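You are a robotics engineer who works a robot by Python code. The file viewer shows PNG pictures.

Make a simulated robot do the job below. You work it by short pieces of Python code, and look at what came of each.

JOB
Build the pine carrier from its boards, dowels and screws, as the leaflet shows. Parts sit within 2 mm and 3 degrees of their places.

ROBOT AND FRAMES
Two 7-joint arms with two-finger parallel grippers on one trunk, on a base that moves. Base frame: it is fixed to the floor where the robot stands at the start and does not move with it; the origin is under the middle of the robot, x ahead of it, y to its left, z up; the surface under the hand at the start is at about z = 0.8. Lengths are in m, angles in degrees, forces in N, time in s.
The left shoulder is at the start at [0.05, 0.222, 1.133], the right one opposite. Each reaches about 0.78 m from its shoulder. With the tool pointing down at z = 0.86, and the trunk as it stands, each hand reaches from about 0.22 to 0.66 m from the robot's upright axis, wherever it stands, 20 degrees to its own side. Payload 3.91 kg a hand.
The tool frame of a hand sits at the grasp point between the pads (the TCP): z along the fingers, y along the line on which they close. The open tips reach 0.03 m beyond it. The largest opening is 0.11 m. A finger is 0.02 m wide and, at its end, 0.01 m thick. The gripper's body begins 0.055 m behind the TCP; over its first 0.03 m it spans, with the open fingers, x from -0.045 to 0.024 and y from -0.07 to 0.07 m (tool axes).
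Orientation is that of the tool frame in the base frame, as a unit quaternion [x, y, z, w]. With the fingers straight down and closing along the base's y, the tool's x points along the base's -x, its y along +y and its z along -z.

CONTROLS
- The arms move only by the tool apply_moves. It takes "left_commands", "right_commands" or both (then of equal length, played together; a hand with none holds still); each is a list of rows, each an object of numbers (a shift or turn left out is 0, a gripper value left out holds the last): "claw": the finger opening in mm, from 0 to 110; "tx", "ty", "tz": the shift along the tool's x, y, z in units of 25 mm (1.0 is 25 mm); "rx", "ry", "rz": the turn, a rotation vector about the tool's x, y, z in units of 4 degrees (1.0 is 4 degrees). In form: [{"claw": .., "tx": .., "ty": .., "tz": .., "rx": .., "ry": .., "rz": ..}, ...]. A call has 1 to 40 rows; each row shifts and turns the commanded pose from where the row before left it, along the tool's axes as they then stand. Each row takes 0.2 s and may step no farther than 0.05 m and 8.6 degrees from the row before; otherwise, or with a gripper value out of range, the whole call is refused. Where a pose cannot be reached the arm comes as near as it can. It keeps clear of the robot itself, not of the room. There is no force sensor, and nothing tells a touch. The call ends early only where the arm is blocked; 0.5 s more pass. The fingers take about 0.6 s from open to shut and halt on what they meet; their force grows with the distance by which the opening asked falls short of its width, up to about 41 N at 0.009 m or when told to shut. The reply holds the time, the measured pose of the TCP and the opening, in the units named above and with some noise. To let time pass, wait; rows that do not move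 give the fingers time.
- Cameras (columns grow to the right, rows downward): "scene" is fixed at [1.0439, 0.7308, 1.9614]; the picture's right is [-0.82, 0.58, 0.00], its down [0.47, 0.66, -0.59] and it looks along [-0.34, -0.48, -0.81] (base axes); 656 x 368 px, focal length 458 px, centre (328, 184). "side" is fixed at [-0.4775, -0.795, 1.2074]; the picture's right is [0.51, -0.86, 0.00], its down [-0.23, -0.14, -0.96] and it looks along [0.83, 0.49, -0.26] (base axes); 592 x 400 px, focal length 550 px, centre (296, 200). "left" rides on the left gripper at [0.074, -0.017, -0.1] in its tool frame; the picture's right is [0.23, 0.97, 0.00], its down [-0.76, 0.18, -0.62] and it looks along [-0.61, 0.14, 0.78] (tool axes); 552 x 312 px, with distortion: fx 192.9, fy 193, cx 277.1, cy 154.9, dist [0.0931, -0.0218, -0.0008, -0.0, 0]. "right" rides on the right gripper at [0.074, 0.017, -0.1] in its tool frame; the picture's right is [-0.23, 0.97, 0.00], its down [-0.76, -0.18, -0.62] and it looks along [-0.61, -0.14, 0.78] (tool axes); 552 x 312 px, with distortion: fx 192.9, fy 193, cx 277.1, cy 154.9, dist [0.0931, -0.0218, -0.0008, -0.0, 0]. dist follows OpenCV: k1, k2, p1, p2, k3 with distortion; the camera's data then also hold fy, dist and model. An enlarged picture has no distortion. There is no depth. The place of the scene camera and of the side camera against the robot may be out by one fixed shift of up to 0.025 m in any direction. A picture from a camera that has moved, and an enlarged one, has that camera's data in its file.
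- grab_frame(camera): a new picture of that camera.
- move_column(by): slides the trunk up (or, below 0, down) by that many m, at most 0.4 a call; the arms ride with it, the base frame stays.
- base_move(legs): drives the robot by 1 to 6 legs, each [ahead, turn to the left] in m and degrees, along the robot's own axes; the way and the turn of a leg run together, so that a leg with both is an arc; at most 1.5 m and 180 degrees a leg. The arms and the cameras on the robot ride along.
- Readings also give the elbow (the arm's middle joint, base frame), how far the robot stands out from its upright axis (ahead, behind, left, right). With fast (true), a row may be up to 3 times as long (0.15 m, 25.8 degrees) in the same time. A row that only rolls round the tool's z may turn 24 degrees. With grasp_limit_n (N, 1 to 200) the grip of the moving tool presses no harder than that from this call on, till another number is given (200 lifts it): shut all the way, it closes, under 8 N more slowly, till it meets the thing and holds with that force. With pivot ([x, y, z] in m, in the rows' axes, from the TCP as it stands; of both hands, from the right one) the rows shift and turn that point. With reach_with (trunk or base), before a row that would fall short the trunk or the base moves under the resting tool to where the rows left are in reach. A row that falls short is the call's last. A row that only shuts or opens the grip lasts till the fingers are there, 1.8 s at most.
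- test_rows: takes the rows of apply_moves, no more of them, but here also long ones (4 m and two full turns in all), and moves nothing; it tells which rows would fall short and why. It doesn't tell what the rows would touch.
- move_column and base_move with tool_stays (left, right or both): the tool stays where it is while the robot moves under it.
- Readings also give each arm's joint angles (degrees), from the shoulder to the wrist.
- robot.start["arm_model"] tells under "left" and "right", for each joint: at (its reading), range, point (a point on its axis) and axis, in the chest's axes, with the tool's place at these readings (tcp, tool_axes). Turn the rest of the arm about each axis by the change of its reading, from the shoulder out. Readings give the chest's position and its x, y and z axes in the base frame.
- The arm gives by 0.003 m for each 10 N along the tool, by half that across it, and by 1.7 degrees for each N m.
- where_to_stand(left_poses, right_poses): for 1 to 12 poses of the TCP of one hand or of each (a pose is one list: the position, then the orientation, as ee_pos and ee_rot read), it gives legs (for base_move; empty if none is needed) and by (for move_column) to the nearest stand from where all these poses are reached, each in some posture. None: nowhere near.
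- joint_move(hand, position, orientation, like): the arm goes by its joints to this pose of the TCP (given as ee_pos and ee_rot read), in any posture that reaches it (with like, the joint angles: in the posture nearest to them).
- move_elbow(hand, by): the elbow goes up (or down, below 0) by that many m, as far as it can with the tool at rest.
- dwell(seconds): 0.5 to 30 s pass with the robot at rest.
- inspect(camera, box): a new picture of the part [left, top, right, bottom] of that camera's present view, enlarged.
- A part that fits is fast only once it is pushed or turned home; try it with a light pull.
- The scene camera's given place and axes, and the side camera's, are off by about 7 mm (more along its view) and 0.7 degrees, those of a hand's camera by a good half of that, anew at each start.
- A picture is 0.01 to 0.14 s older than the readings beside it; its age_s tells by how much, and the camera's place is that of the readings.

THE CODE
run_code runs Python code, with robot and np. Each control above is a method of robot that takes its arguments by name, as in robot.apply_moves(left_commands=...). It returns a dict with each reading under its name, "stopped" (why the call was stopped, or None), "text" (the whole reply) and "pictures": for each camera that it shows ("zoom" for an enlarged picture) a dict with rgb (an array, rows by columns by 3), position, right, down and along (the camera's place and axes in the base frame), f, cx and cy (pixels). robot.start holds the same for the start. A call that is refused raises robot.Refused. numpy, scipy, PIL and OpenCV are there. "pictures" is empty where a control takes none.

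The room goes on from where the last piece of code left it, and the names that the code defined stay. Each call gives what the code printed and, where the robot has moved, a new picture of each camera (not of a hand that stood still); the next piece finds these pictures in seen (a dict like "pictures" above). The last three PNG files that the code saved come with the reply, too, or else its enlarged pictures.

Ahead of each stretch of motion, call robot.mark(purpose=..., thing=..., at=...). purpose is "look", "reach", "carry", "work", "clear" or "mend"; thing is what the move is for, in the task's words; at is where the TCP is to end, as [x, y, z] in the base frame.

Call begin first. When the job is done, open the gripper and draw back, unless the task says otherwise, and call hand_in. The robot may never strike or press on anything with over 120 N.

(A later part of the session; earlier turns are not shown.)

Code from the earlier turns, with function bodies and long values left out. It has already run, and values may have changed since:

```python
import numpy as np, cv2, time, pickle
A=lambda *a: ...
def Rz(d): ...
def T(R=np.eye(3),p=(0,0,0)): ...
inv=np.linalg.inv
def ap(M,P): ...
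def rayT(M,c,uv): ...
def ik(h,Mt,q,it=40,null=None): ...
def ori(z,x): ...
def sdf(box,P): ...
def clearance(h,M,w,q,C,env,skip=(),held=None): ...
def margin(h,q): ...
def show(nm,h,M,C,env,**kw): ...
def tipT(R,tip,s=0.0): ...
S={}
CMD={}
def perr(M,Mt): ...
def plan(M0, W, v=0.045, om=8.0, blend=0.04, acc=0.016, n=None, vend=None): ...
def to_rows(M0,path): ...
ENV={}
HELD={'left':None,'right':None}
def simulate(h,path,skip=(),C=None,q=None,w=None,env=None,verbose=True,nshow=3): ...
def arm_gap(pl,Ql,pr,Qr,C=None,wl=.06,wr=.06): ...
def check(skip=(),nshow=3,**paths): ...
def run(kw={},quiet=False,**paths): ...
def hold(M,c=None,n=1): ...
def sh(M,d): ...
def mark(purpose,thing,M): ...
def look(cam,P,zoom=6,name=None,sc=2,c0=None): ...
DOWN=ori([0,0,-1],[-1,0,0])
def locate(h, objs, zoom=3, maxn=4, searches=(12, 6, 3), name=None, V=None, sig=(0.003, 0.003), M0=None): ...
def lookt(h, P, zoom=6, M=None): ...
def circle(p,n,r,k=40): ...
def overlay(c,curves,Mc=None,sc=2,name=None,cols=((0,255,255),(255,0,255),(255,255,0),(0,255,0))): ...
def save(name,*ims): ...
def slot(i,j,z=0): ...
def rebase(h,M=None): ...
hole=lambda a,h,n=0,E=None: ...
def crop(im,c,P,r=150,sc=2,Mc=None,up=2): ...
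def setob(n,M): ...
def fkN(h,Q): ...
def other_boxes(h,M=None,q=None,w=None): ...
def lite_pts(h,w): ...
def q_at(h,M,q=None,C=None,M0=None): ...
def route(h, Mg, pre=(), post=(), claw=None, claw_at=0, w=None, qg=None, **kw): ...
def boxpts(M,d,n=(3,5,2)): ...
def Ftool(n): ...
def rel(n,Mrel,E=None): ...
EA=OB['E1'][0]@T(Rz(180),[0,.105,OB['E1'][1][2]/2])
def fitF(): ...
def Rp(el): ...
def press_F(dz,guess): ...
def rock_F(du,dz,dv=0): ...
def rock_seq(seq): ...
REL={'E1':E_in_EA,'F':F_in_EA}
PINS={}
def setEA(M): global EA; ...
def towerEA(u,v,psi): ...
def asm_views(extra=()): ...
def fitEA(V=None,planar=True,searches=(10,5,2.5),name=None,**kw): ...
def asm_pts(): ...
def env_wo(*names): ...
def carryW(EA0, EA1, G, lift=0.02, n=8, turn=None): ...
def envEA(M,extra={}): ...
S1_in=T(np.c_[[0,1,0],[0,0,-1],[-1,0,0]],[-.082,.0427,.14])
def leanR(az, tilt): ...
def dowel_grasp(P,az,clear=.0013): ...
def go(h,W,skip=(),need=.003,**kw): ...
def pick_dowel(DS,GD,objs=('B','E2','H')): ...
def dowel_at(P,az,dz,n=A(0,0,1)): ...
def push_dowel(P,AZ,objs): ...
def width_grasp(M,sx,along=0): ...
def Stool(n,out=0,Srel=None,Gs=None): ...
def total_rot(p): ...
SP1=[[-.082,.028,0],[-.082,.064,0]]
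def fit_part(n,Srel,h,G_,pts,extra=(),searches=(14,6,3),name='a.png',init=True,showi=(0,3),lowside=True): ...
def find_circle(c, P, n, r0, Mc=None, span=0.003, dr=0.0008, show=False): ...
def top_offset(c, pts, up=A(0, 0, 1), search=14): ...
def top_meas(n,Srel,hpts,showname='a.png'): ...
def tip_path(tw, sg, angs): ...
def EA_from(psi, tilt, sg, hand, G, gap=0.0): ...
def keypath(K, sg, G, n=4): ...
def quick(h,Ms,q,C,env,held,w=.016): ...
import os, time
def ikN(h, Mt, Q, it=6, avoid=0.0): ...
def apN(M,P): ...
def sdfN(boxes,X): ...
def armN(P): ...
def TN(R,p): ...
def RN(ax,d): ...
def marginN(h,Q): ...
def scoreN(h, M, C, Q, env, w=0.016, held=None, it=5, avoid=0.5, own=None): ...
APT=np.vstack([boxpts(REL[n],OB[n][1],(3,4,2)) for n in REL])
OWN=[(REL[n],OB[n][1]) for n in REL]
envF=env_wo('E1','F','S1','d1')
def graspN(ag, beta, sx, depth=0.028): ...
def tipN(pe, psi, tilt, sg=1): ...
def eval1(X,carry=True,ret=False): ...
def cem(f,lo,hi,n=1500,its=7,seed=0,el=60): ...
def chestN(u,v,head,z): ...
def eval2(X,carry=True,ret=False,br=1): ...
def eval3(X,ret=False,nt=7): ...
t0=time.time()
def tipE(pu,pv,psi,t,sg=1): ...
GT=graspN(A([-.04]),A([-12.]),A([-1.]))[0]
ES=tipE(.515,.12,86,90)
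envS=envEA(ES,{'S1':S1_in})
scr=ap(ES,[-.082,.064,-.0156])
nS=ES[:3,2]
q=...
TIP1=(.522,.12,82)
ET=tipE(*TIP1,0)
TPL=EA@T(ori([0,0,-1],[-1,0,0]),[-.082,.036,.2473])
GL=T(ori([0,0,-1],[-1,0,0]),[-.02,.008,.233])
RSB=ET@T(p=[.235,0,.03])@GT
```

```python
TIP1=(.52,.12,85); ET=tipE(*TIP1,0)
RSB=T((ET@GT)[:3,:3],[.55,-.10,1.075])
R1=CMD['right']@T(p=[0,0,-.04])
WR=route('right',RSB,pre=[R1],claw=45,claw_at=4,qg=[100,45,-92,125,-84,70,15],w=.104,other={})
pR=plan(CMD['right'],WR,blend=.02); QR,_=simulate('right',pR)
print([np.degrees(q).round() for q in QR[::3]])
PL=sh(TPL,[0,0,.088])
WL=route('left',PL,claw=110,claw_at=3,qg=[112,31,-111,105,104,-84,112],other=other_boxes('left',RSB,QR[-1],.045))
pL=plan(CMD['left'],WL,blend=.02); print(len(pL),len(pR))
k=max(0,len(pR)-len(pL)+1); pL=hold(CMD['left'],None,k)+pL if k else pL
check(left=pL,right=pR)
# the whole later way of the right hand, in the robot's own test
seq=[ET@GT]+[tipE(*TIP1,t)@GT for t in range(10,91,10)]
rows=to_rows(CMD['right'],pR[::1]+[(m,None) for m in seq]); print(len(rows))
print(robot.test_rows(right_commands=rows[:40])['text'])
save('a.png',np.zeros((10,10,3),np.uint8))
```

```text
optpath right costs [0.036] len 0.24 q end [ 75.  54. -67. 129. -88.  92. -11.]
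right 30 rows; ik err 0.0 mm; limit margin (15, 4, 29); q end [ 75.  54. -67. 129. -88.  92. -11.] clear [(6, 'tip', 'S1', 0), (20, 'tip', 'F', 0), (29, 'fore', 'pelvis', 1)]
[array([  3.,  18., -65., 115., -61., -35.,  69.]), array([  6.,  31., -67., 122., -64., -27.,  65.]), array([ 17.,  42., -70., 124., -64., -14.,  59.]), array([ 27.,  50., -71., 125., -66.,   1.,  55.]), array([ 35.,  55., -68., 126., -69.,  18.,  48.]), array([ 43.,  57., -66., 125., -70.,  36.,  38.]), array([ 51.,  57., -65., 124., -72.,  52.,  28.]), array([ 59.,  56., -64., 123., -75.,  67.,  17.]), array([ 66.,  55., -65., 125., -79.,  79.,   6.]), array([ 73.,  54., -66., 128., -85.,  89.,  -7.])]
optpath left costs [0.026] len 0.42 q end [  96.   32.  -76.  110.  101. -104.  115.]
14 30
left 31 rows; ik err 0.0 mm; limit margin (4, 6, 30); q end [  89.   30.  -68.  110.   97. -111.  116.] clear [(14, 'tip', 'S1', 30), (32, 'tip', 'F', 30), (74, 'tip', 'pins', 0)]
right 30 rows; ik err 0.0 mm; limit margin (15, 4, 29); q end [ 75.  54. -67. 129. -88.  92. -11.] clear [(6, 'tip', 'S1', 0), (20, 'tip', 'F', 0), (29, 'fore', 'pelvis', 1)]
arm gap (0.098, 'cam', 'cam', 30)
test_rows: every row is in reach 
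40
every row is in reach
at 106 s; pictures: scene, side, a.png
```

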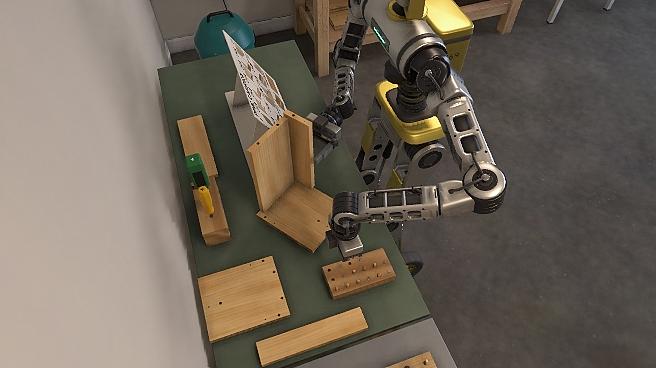

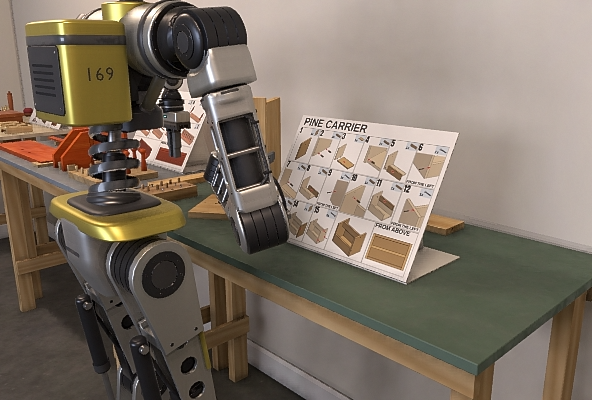

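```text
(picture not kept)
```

```python
pL=plan(CMD['left'],WL,blend=.02); pL=hold(CMD['left'],None,13)+pL
mark('reach','side 1',PL)
r=run(left=pL,right=pR)
setob('S1',EA@T(p=[0,0,.0123])@S1_in)
Mt=locate('left',['S1','F','E1'],sig=(.005,.005),searches=(25,10,4),name='a.png'); print(perr(Mt,PL))
```

```text
left joints allow a turn about the tool's z of : [280.0, -60.0]
right joints allow a turn about the tool's z of : [180.0, -160.0]
left [0.5949 0.1447 1.1516] w 109.9 q [  99.   33.  -80.  109.  103. -101.  114.] err mm [1.4 2.7 0.9] deg [ 0.    0.26 -0.08]
right [ 0.5502 -0.1     1.0753] w 44.6 q [ 72.  53. -64. 129. -88.  94. -12.] err mm [0.2 0.  0.3] deg [-0.12  0.05 -0.08]
chest [0.2133 0.0514 1.235 ] head -0.22 t 112.2
locate left seen-read mm [-0.05 -2.78 -0.09] deg [-0.03 -0.1  -0.03] n 290 med 0.47 sd [0.07 0.07 0.16 0.42 0.41 0.95]
(array([ 1.3417, -0.0498,  0.8016]), array([-0.0248,  0.1548, -0.109 ]))
at 112 s; pictures: scene, right, left, side, a.png
```

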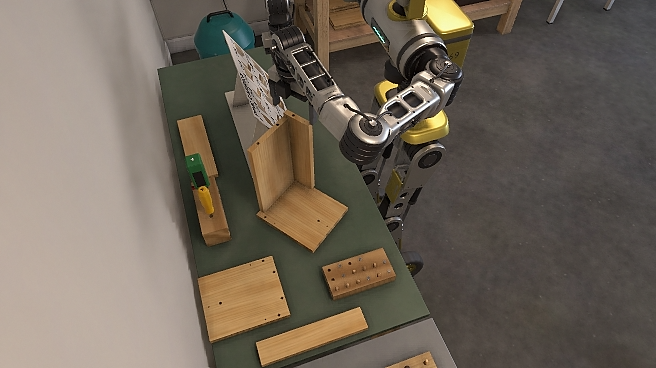

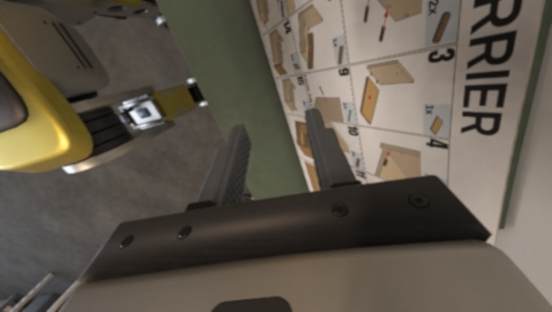

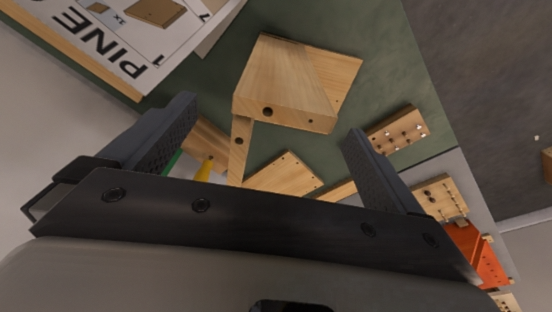

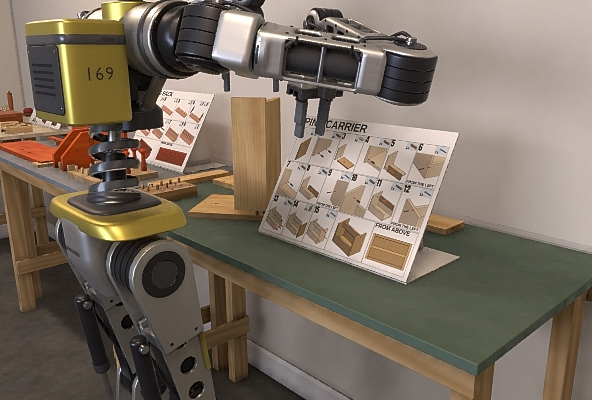

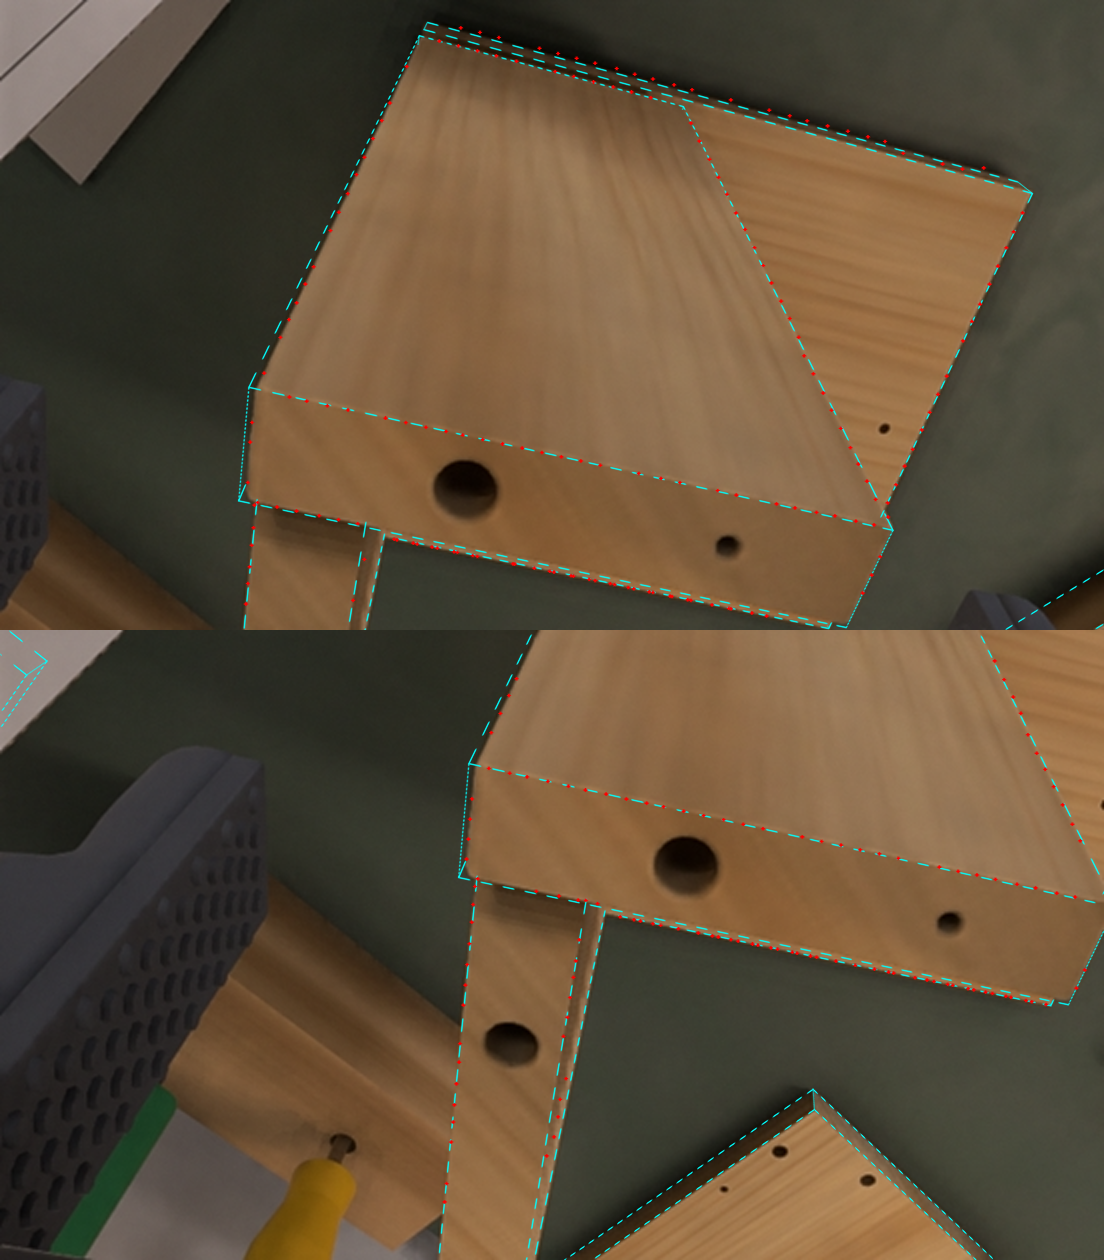

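```python
rebase('left'); Rp_=TPL[:3,:3]
def TPn(n): return EA@T(ori([0,0,-1],[-1,0,0]),[-.082,.036,n])
mark('work','side 1',TPn(.225))
p=plan(CMD['left'],[TPn(.240)],vend=.008)+plan(TPn(.240),[TPn(.203)],v=.005,acc=.005)
r=run(left=p)
zs=look('side',ap(EA,[-.089,.042,.0]),6); zt=look('side',ap(EA,[-.089,.042,.28]),6); zc=look('scene',ap(EA,[-.074,.05,.0]),6)
print('TCP n',ap(inv(EA),S['left'][:3,3]))
save('a.png',cv2.resize(zs['rgb'],None,fx=1.6,fy=1.6),cv2.resize(zt['rgb'],None,fx=1.6,fy=1.6)); save('b.png',cv2.resize(zc['rgb'],None,fx=2,fy=2))
```

```text
left joints allow a turn about the tool's z of : [280.0, -60.0]
left [0.5916 0.1443 1.0413] w 109.9 q [ 88.  34. -89. 113.  88. -91. 114.] err mm [-1.9  2.4 22.9] deg [ 0.3  -0.36 -0.08]
chest [0.2103 0.0515 1.235 ] head -0.21 t 115.2
TCP n [-0.0822  0.0391  0.2259]
at 115 s; pictures: scene, left, side, a.png, b.png
```

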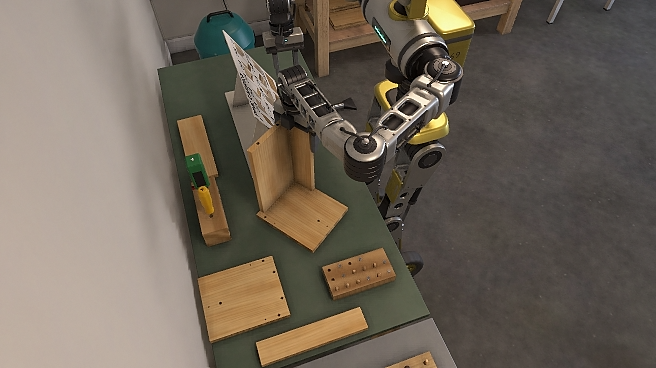

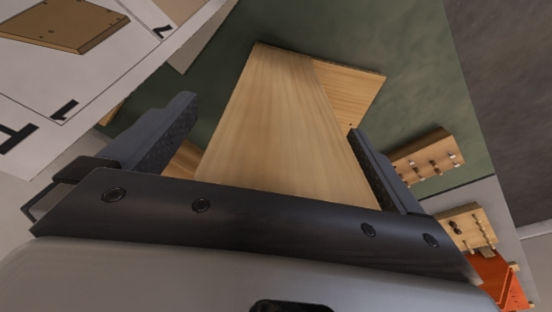

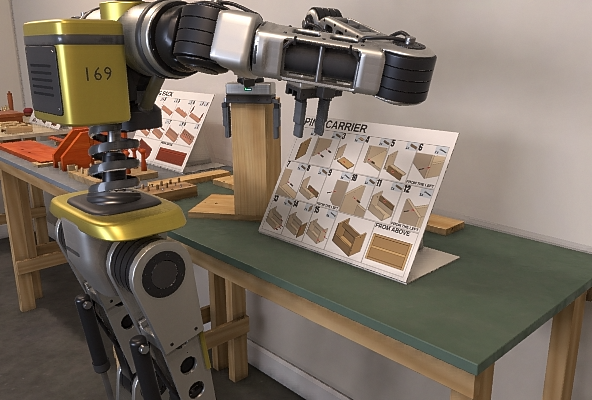

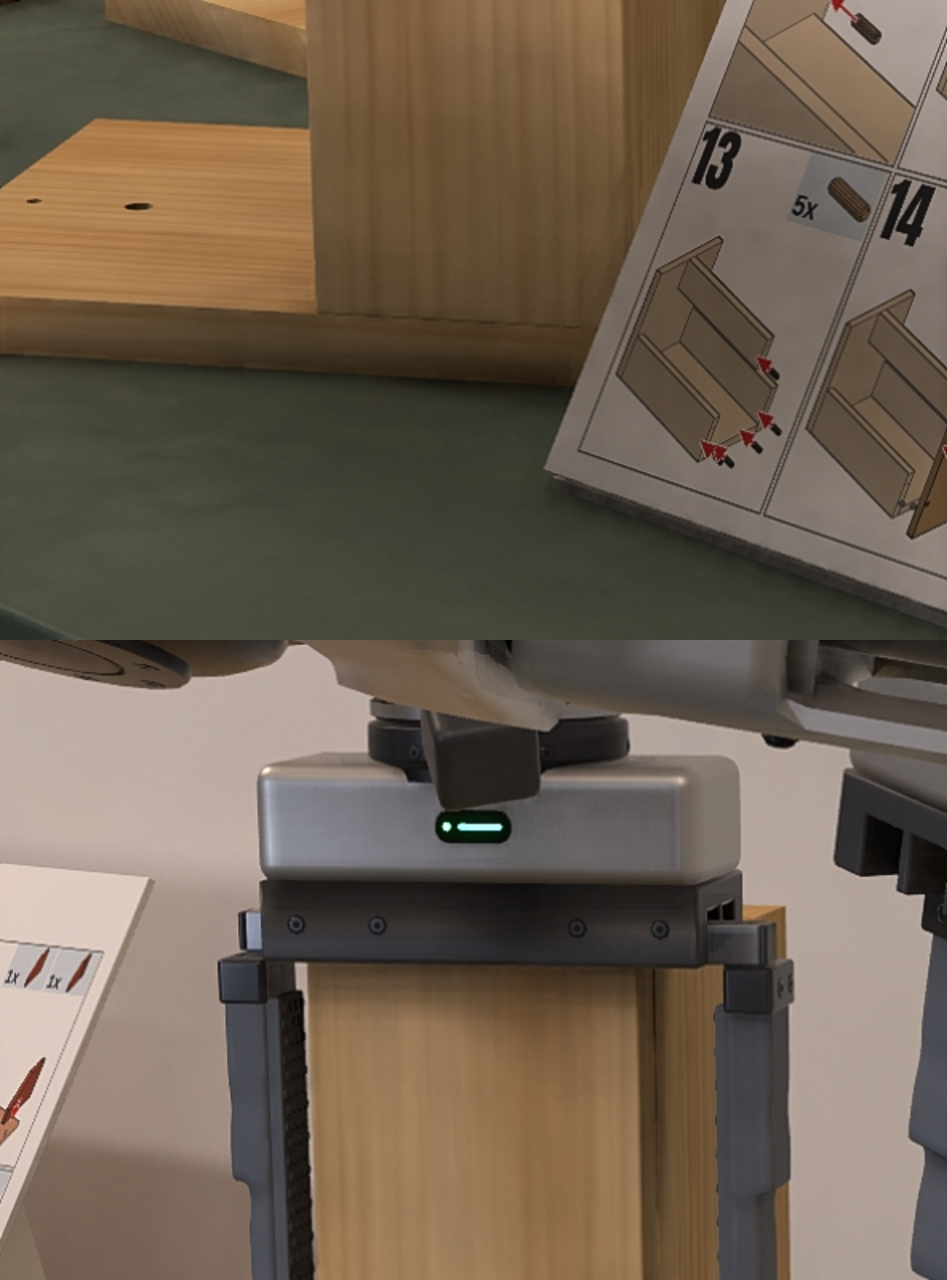

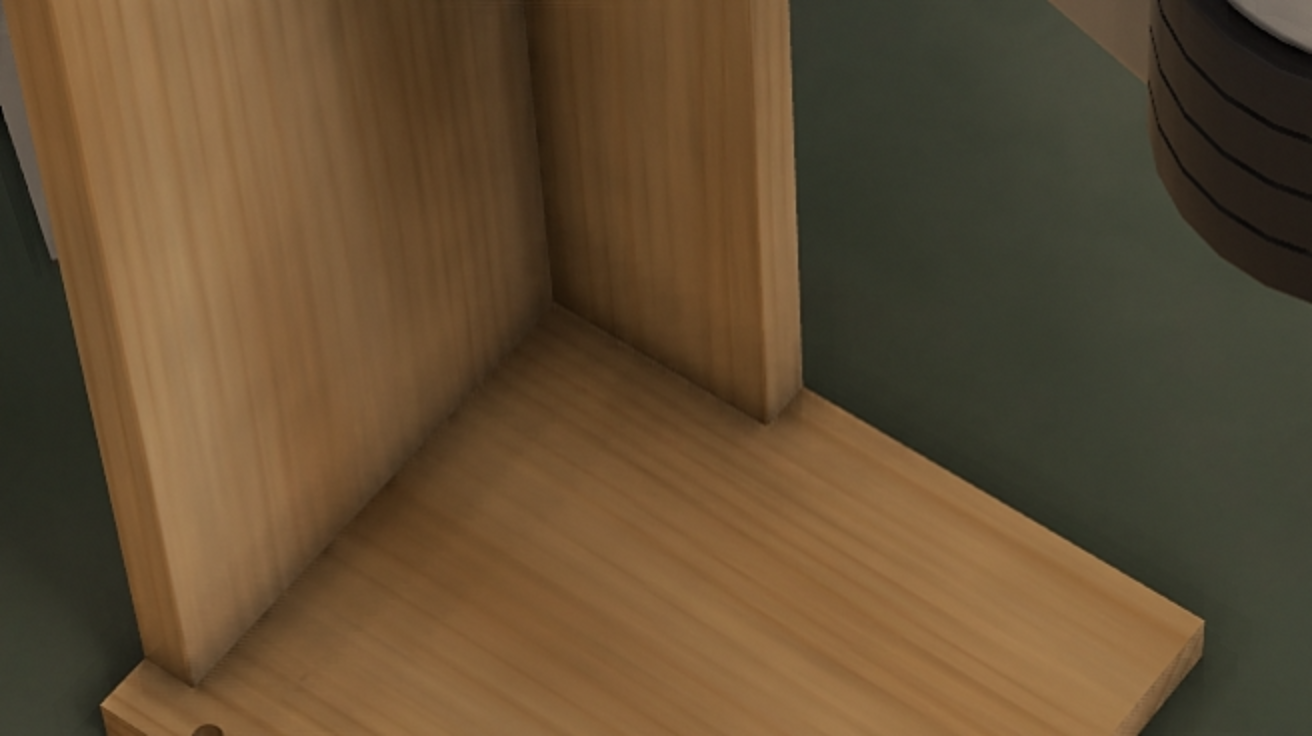

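```python
REL['S1']=S1_in; PINS.pop('d1',None); ENV.pop('d1',None); setEA(EA)
def TE(a,h,n): return EA@T(ori([0,0,-1],[-1,0,0]),[a,h,n])
TFL=EA@GL
mark('reach','floor',TFL)
p=plan(CMD['left'],[TE(-.082,.036,.233)],v=.02,acc=.01)+plan(TE(-.082,.036,.233),[TE(-.055,.036,.233),TE(-.04,.02,.233),(TFL,60)],blend=.01,v=.025,acc=.012)
simulate('left',p[3:]); print([(ap(inv(EA),m[:3,3]).round(3),c) for m,c in p])
r=run(left=p)
top_meas('S1',S1_in,SP1,'b.png')
fitEA()
Mt=locate('left',['S1','F','E1'],sig=(.005,.005),searches=(25,10,4),name='a.png'); print(perr(Mt,EA@GL))
```

```text
left 4 rows; ik err 0.0 mm; limit margin (23, 6, 0); q end [ 89.  31. -88.  97.  89. -91. 101.] clear [(6, 'tip', 'S1', 0), (8, 'body', 'F', 0), (8, 'body', 'S1', 1)]
[(array([-0.082,  0.036,  0.211]), None), (array([-0.082,  0.036,  0.225]), None), (array([-0.082,  0.036,  0.233]), None), (array([-0.07 ,  0.036,  0.233]), None), (array([-0.048,  0.029,  0.233]), None), (array([-0.03 ,  0.014,  0.233]), 60), (array([-0.02 ,  0.008,  0.233]), None)]
left joints allow a turn about the tool's z of : [270.0, -70.0]
left [0.6606 0.1563 1.0485] w 59.8 q [ 90.  32. -88.  98.  90. -91. 102.] err mm [0.3 1.6 0.1] deg [-0.05  0.1  -0.19]
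chest [0.2132 0.0516 1.2343] head -0.22 t 117.0
top edge offset mm 0.50 (n=23, spread 0.08)
  top hole [-81.32  22.46 280.5 ] -> bottom [-81.32  22.46   0.5 ] r 4.10 score 0.14
  top hole [-76.27  64.74 280.5 ] -> bottom [-76.27  64.74   0.5 ] r 1.10 score 0.26
fit ['E1', 'F', 'S1'] moved mm [ 0.01 -0.09  0.01] deg [0.   0.   0.07] n 210 sd [0.1 0.1 0.  0.  0.  0.8]
   med px 0.28, share within 1 px 0.85
   End A centre [0.6208 0.2454 0.8154] a [0.817 0.576 0.   ] n [ 0. -0.  1.] psi -144.81
locate left seen-read mm [ 0.64 -1.96  0.48] deg [ 0.21 -0.05  0.07] n 406 med 0.31 sd [0.01 0.02 0.03 0.18 0.2  0.26]
(array([ 0.8793, -0.2948,  0.5678]), array([ 0.1637,  0.0557, -0.1928]))
at 117 s; pictures: scene, left, side, b.png, a.png
```

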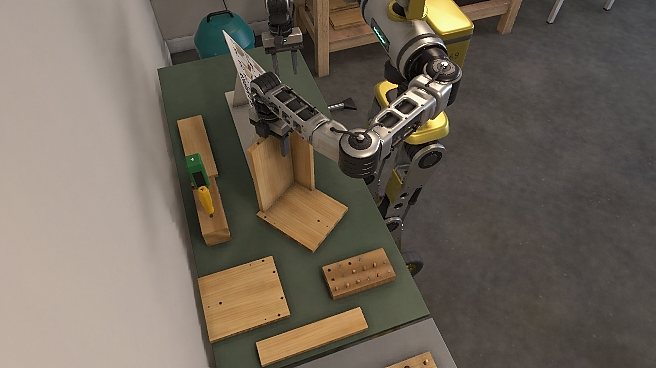

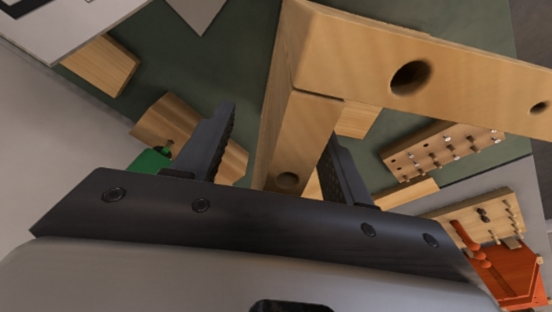

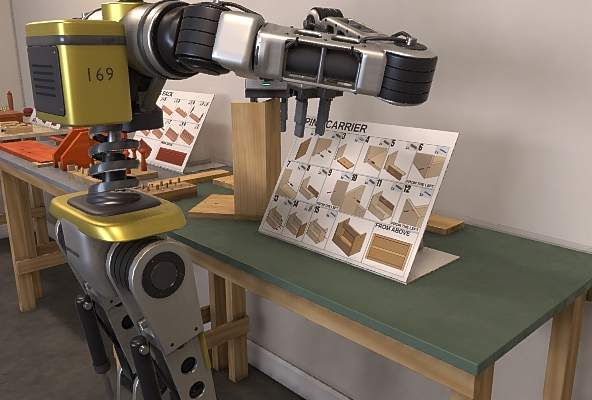

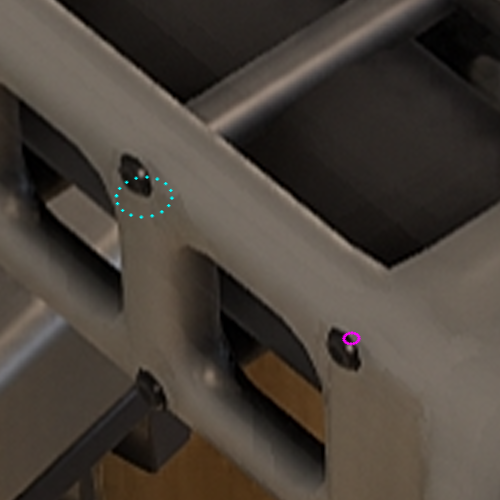

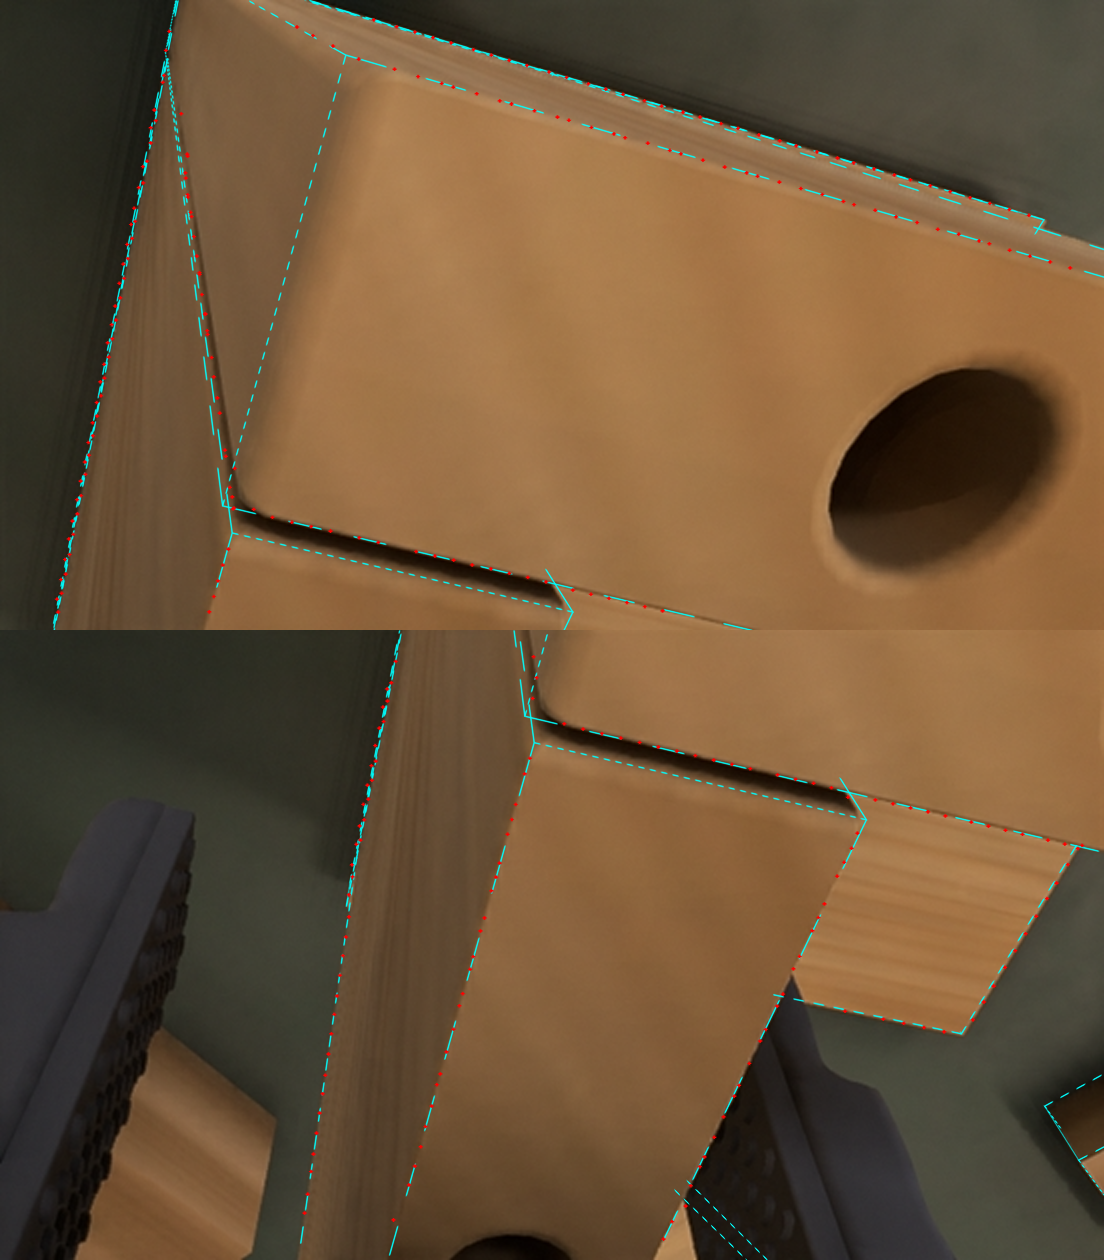

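```python
Mt=S['lefttrue']; cur=[]; ims=[]
for (a,h_),r_ in (((-.082,.028),.0042),((-.082,.064),.0017),((-.04,.008),.0042)):
    P=hole(a,h_,.28); z=lookt('left',P,4,Mt); Pc,rr,sc=find_circle(z,P,[0,0,1],r_,span=.002,dr=.0005); print((ap(inv(EA),Pc)*1e3).round(2),round(rr*1e3,2),round(sc,2))
    ims.append(overlay(z,[circle(Pc,[0,0,1],rr,20)],sc=1))
save('a.png',np.hstack(ims))
# carry
turn=85-215.2; c0=ap(EA,[0,.105,0]); c1=ap(ET,[0,.105,0]); print(c0,c1)
W=[]; 
for f in np.linspace(0,1,13):
    R=Rz(turn*f)@EA[:3,:3] if f<1 else ET[:3,:3]; c=c0+(c1-c0)*f**3+[0,0,.014]; W.append(T(R,c-R@A(0,.105,0))@GL)
W.append(sh(ET@GL,[0,0,-.001]))
HELD['left']=ap(inv(GL),APT); pC=plan(EA@GL,W,blend=.008,om=7,acc=.012)
Q,_=simulate('left',pC,skip=(('held','bench'),),env=envF,w=.016,nshow=4); print(arm_gap(pC,Q,[(S['right'],None)],[S['rightq']]))
print(min(sdf(b,ap(m,HELD['left'])).min() for m,_ in pC for b in other_boxes('left').values()))
print(robot.test_rows(left_commands=to_rows(EA@GL,pC))['text'])
```

```text
[-82.1   27.61 280.  ] 4.0 0.83
[-82.01  63.74 280.  ] 1.4 0.83
[-40.4    7.82 280.  ] 4.0 0.6
[0.6208 0.2454 0.8154] [0.6324 0.2005 0.8154]
left 22 rows; ik err 0.0 mm; limit margin (12, 4, 18); q end [ 87.  55. -87. 131.  90. -92. -18.] clear [(33, 'held', 'E2', 7), (38, 'held', 'sheet', 15), (40, 'held', 'plate', 13), (63, 'held', 'block', 0)]
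(0.097, 'cam', 'cam', 1)
0.1512516922075015
every row is in reach
at 117 s; pictures: scene, side, a.png
```

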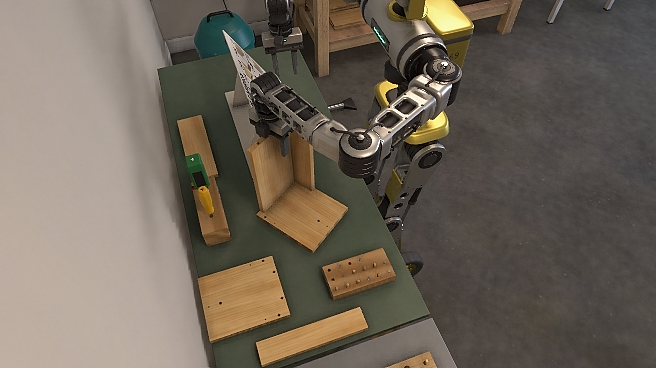

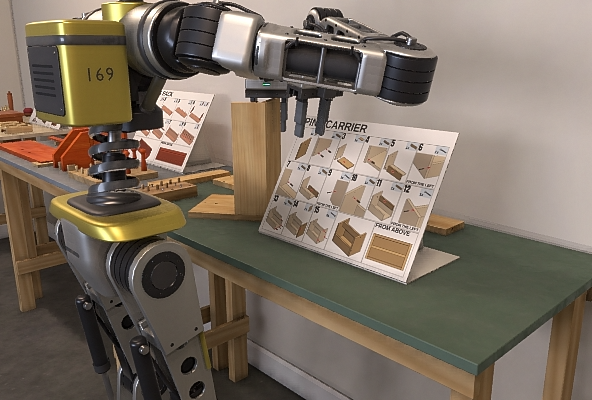

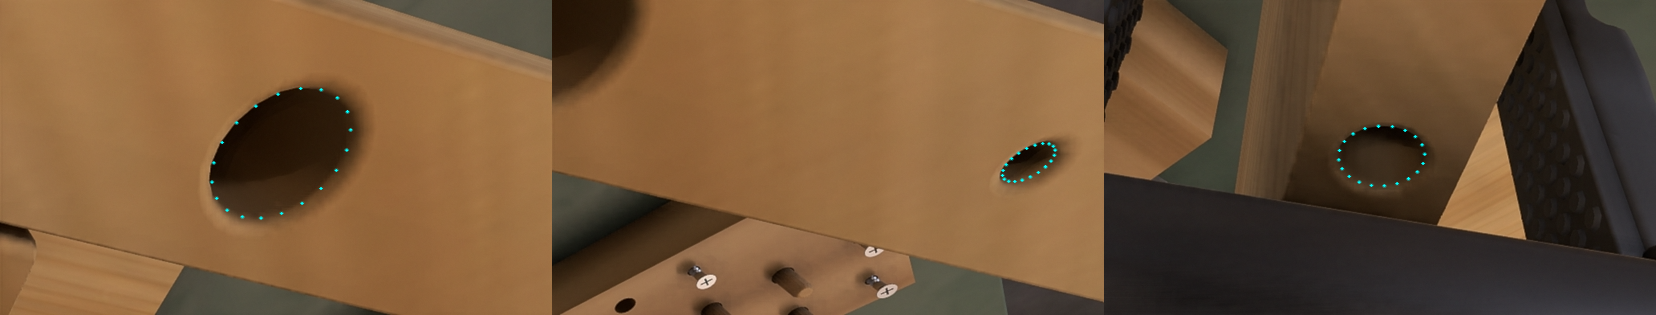

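```python
rebase('left'); G0=EA@GL
mark('carry','frame (end, floor and side)',W[-1])
pC=plan(G0,W,blend=.008,om=7,acc=.008,vend=.005)
r=run(left=hold(G0)+hold(G0,0)+pC)
setEA(ET); fitEA(name='a.png',searches=(16,8,3))
```

```text
left joints allow a turn about the tool's z of : [150.0, -190.0]
left [0.5377 0.232  1.0487] w 15.9 q [ 87.  55. -86. 132.  90. -92. -18.] err mm [0.2 3.1 1.3] deg [ 0.03 -0.32  0.03]
chest [0.2126 0.052  1.2337] head -0.22 t 123.4
fit ['E1', 'F', 'S1'] moved mm [0.52 0.41 0.  ] deg [-0.   -0.   -0.07] n 255 sd [0.1 0.1 0.  0.  0.  0.6]
   med px 0.36, share within 1 px 0.81
   End A centre [0.6329 0.2009 0.8154] a [-0.088 -0.996  0.   ] n [-0.  0.  1.] psi 84.93
at 123 s; pictures: scene, left, side, a.png
```

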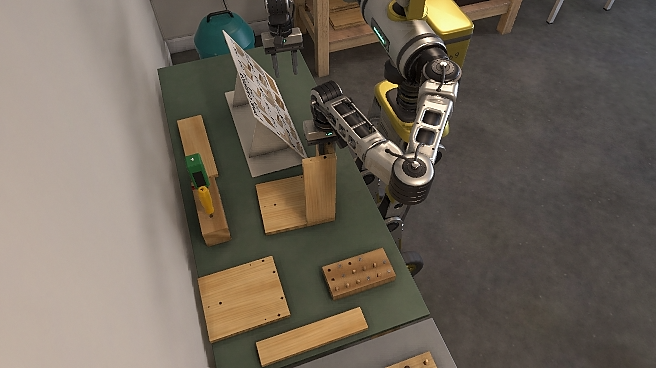

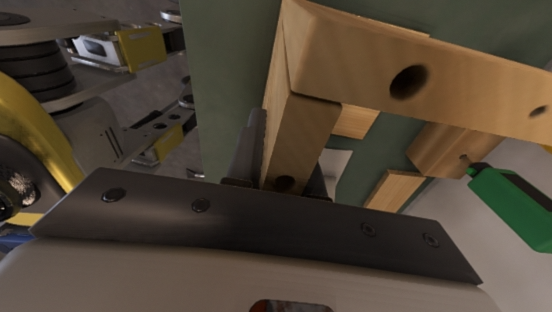

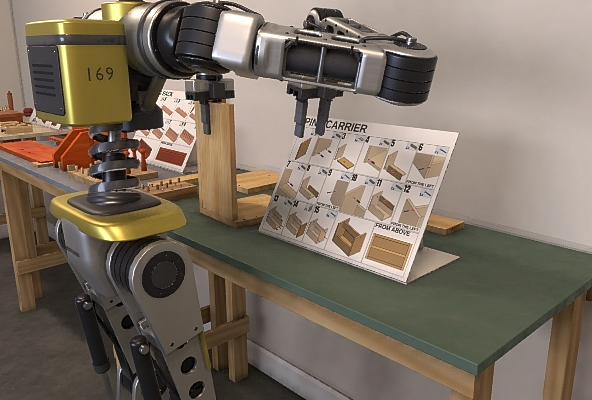

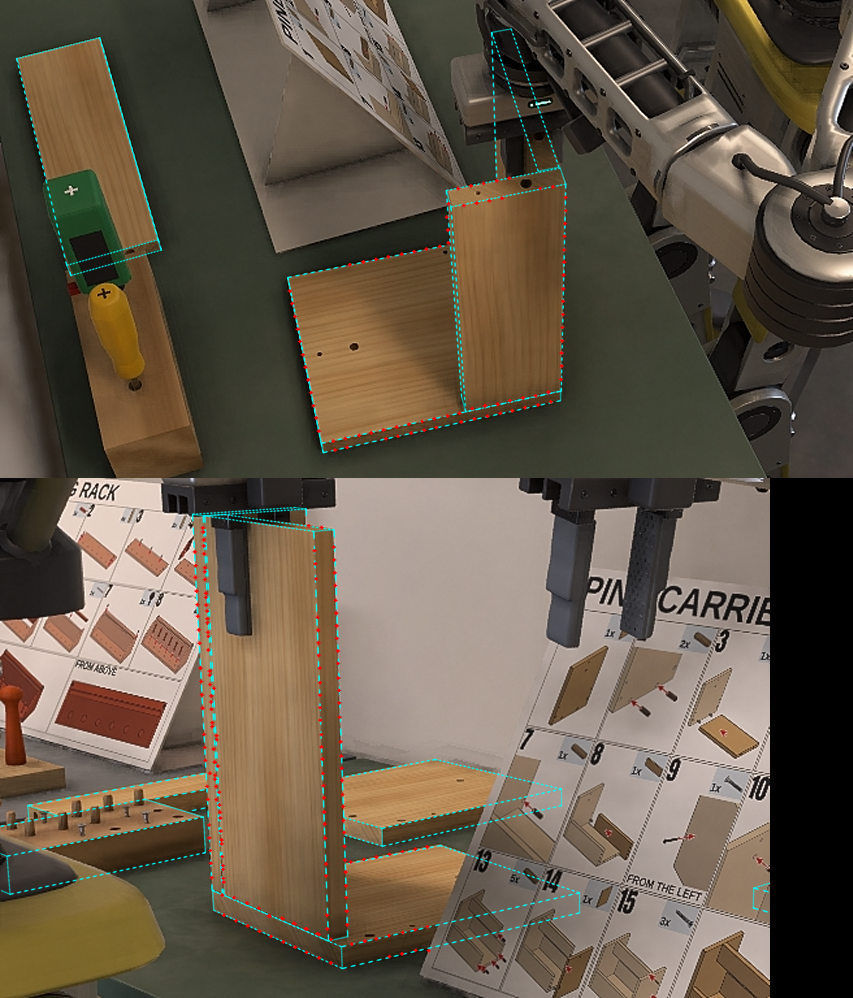

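```python
HELD['left']=None
SP=slot(1,2); print(SP)
GSC=tipT(DOWN,SP+[0,0,.002]); PSC=sh(GSC,[0,0,.028]); print(DOWN)
L0=CMD['left']; L1=sh(L0,[0,0,.001])
WL=route('left',PSC,pre=[sh(L0,[0,0,.095])],claw=18,claw_at=4,qg=[50,80,-62,100,82,-76,22],w=.034,other={})
pL=hold(L0,34)+plan(L0,WL,blend=.02)
RG=EA@GT; RP=sh(RG,[0,0,.008])
pR=plan(CMD['right'],[EA@T(p=[.16,0,.012])@GT,RP],blend=.04,acc=.012); pR=hold(CMD['right'],None,4)+pR
check(left=pL,right=pR,nshow=4)
```

```text
[0.5819 0.4618 0.8305]
[[-1.  0.  0.]
 [ 0.  1.  0.]
 [ 0.  0. -1.]]
optpath left costs [0.026] len 0.48 q end [ 68.  78. -95. 102.  80. -66.  26.]
left 20 rows; ik err 0.0 mm; limit margin (12, 6, 4); q end [ 69.  78. -95. 102.  80. -66.  27.] clear [(7, 'body', 'F', 0), (9, 'finger', 'F', 1), (14, 'tip', 'F', 3), (14, 'tip', 'pins', 19)]
right 15 rows; ik err 0.0 mm; limit margin (7, 2, 14); q end [  80.  -16.  -78.   82. -103.   91.   10.] clear [(13, 'box', 'F', 14), (14, 'finger', 'F', 11), (14, 'tip', 'F', 10), (18, 'tip', 'S1', 14)]
arm gap (0.031, 'body', 'cam', 10)
test_rows: every row is in reach
at 123 s; pictures: scene, side
```

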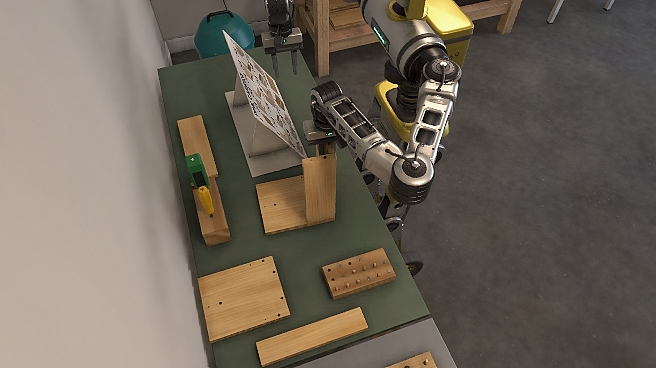

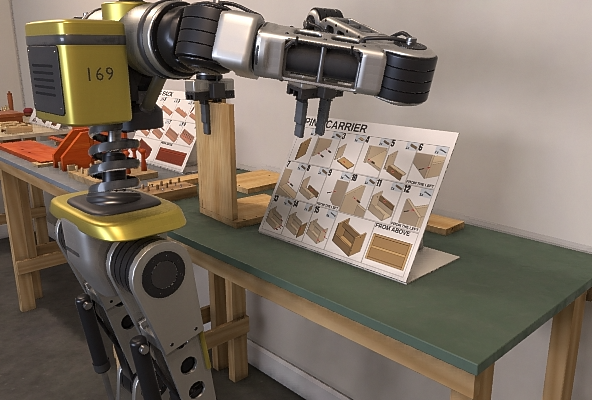

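```python
pR=hold(CMD['right'],None,4)+pR
mark('reach','screw and floor',PSC)
r=run(left=pL,right=pR)
Mr=locate('right',['S1','F','E1'],sig=(.005,.005),searches=(25,10,4),name='b.png'); print(perr(Mr,RP))
Ml=locate('left',['B','E2','H','E1'],sig=(.005,.005),searches=(25,10,4)); print(perr(Ml,PSC))
z=lookt('left',SP+[0,0,.005],6,Ml); overlay(z,[circle(SP+[0,0,.0105],[0,0,1],.004,16),circle(SP,[0,0,1],.0022,12)],name='a.png')
```

```text
left joints allow a turn about the tool's z of : [190.0, -140.0]
right joints allow a turn about the tool's z of : [170.0, -180.0]
left [0.5814 0.4652 0.8897] w 17.6 q [ 66.  78. -93. 102.  79. -65.  26.] err mm [-0.6  3.4 -0.8] deg [ 0.02 -0.11 -0.06]
right [0.541  0.2483 1.063 ] w 44.6 q [  80.  -15.  -79.   82. -103.   90.    9.] err mm [ 1.2 -1.  -0.4] deg [-0.05  0.12  0.26]
chest [0.2121 0.0524 1.2369] head -0.22 t 128.1
locate right seen-read mm [ 1.51 -1.71  0.73] deg [-0.19  0.26 -0.35] n 340 med 0.22 sd [0.02 0.02 0.05 0.2  0.26 0.41]
(array([ 2.682 , -2.6895,  0.3498]), array([-0.2394,  0.3731, -0.0881]))
locate left seen-read mm [-0.41 -3.31 -0.02] deg [-0.01 -0.18 -0.05] n 249 med 0.10 sd [0.14 0.06 0.04 0.4  0.81 0.61]
(array([-0.9964,  0.0911, -0.8313]), array([ 0.0063, -0.2908, -0.1103]))
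at 128 s; pictures: scene, right, left, side, b.png, a.png
```

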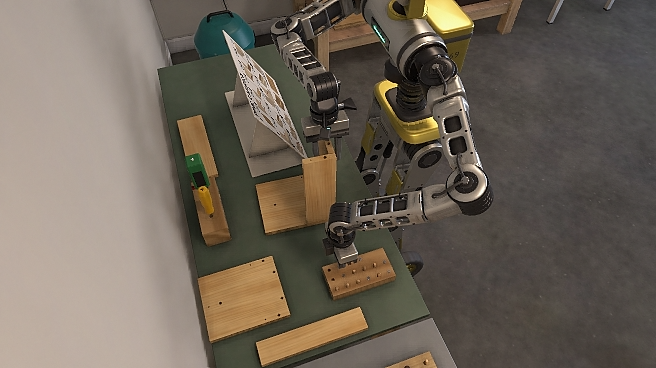

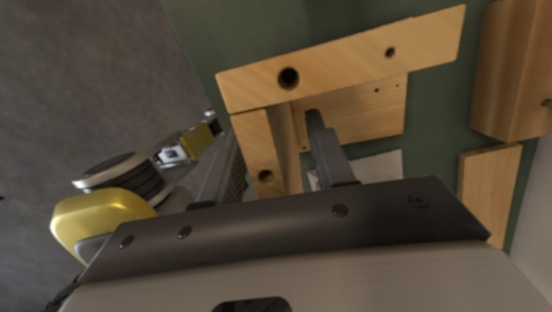

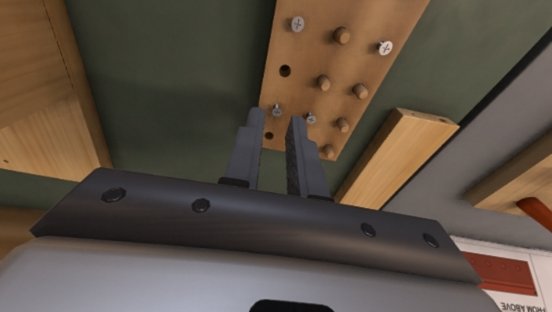

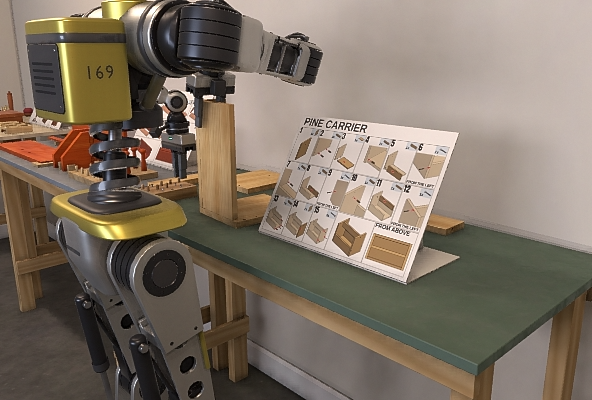

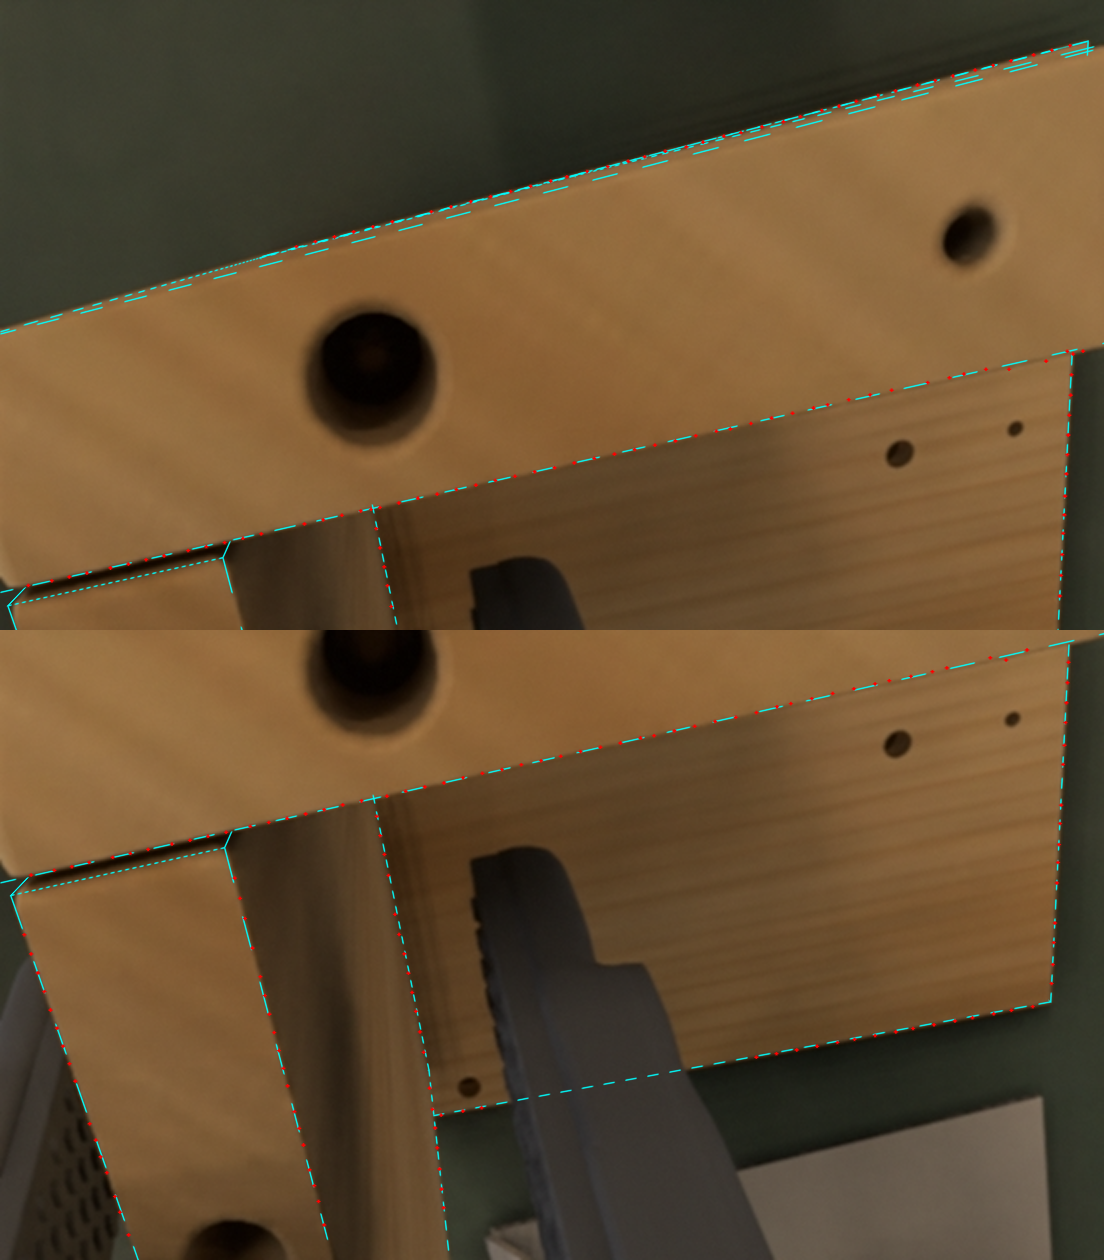

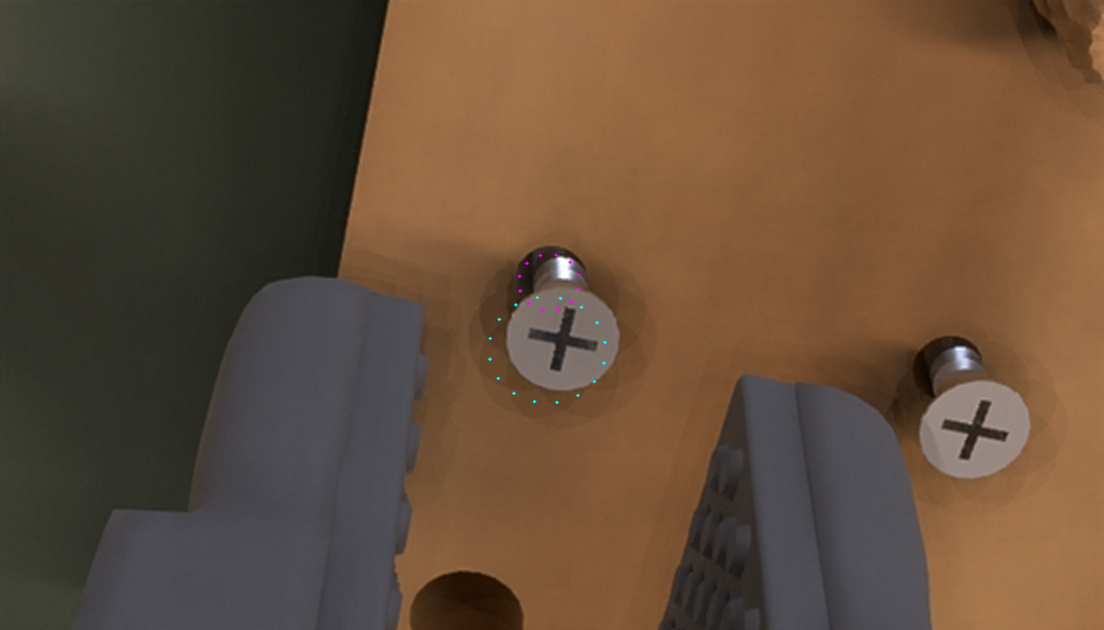

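```python
def onpl(Mc,c,uv,p0,n):
    d=rayT(Mc,c,uv); o=Mc[:3,3]; return o+d*(((A(p0)-o)@A(n))/(d@A(n)))[:,None]
for hz in (.009,.0105):
    P=onpl(z['M'],z,[[563/2,339/2],[507/2,335/2],[619/2,342/2]],SP+[0,0,hz],[0,0,1]); print(hz,((P[0]-SP)*1e3).round(2),np.linalg.norm(P[1]-P[2])*1e3)
P=onpl(z['M'],z,[[551/2,277/2],[517/2,272/2],[586/2,278/2]],SP,[0,0,1]); print('hole',((P[0]-SP)*1e3).round(2),np.linalg.norm(P[1]-P[2])*1e3)
zs=look('side',SP+[0,0,.005],6); zc=look('scene',SP+[0,0,.005],6)
cv=[circle(SP+[0,0,.0105],[0,0,1],.004,8)]
save('a.png',np.hstack([crop(overlay(zs,cv,sc=3),zs,SP,150,3),crop(overlay(zc,cv,sc=3),zc,SP,150,3)]))
```

```text
0.009 [-0.31  1.09  9.  ] 7.747751632451671
0.0105 [-1.05  0.93 10.5 ] 7.668619998645782
hole [-0.41  0.1   0.  ] 4.980346119787523
at 128 s; pictures: a.png
```

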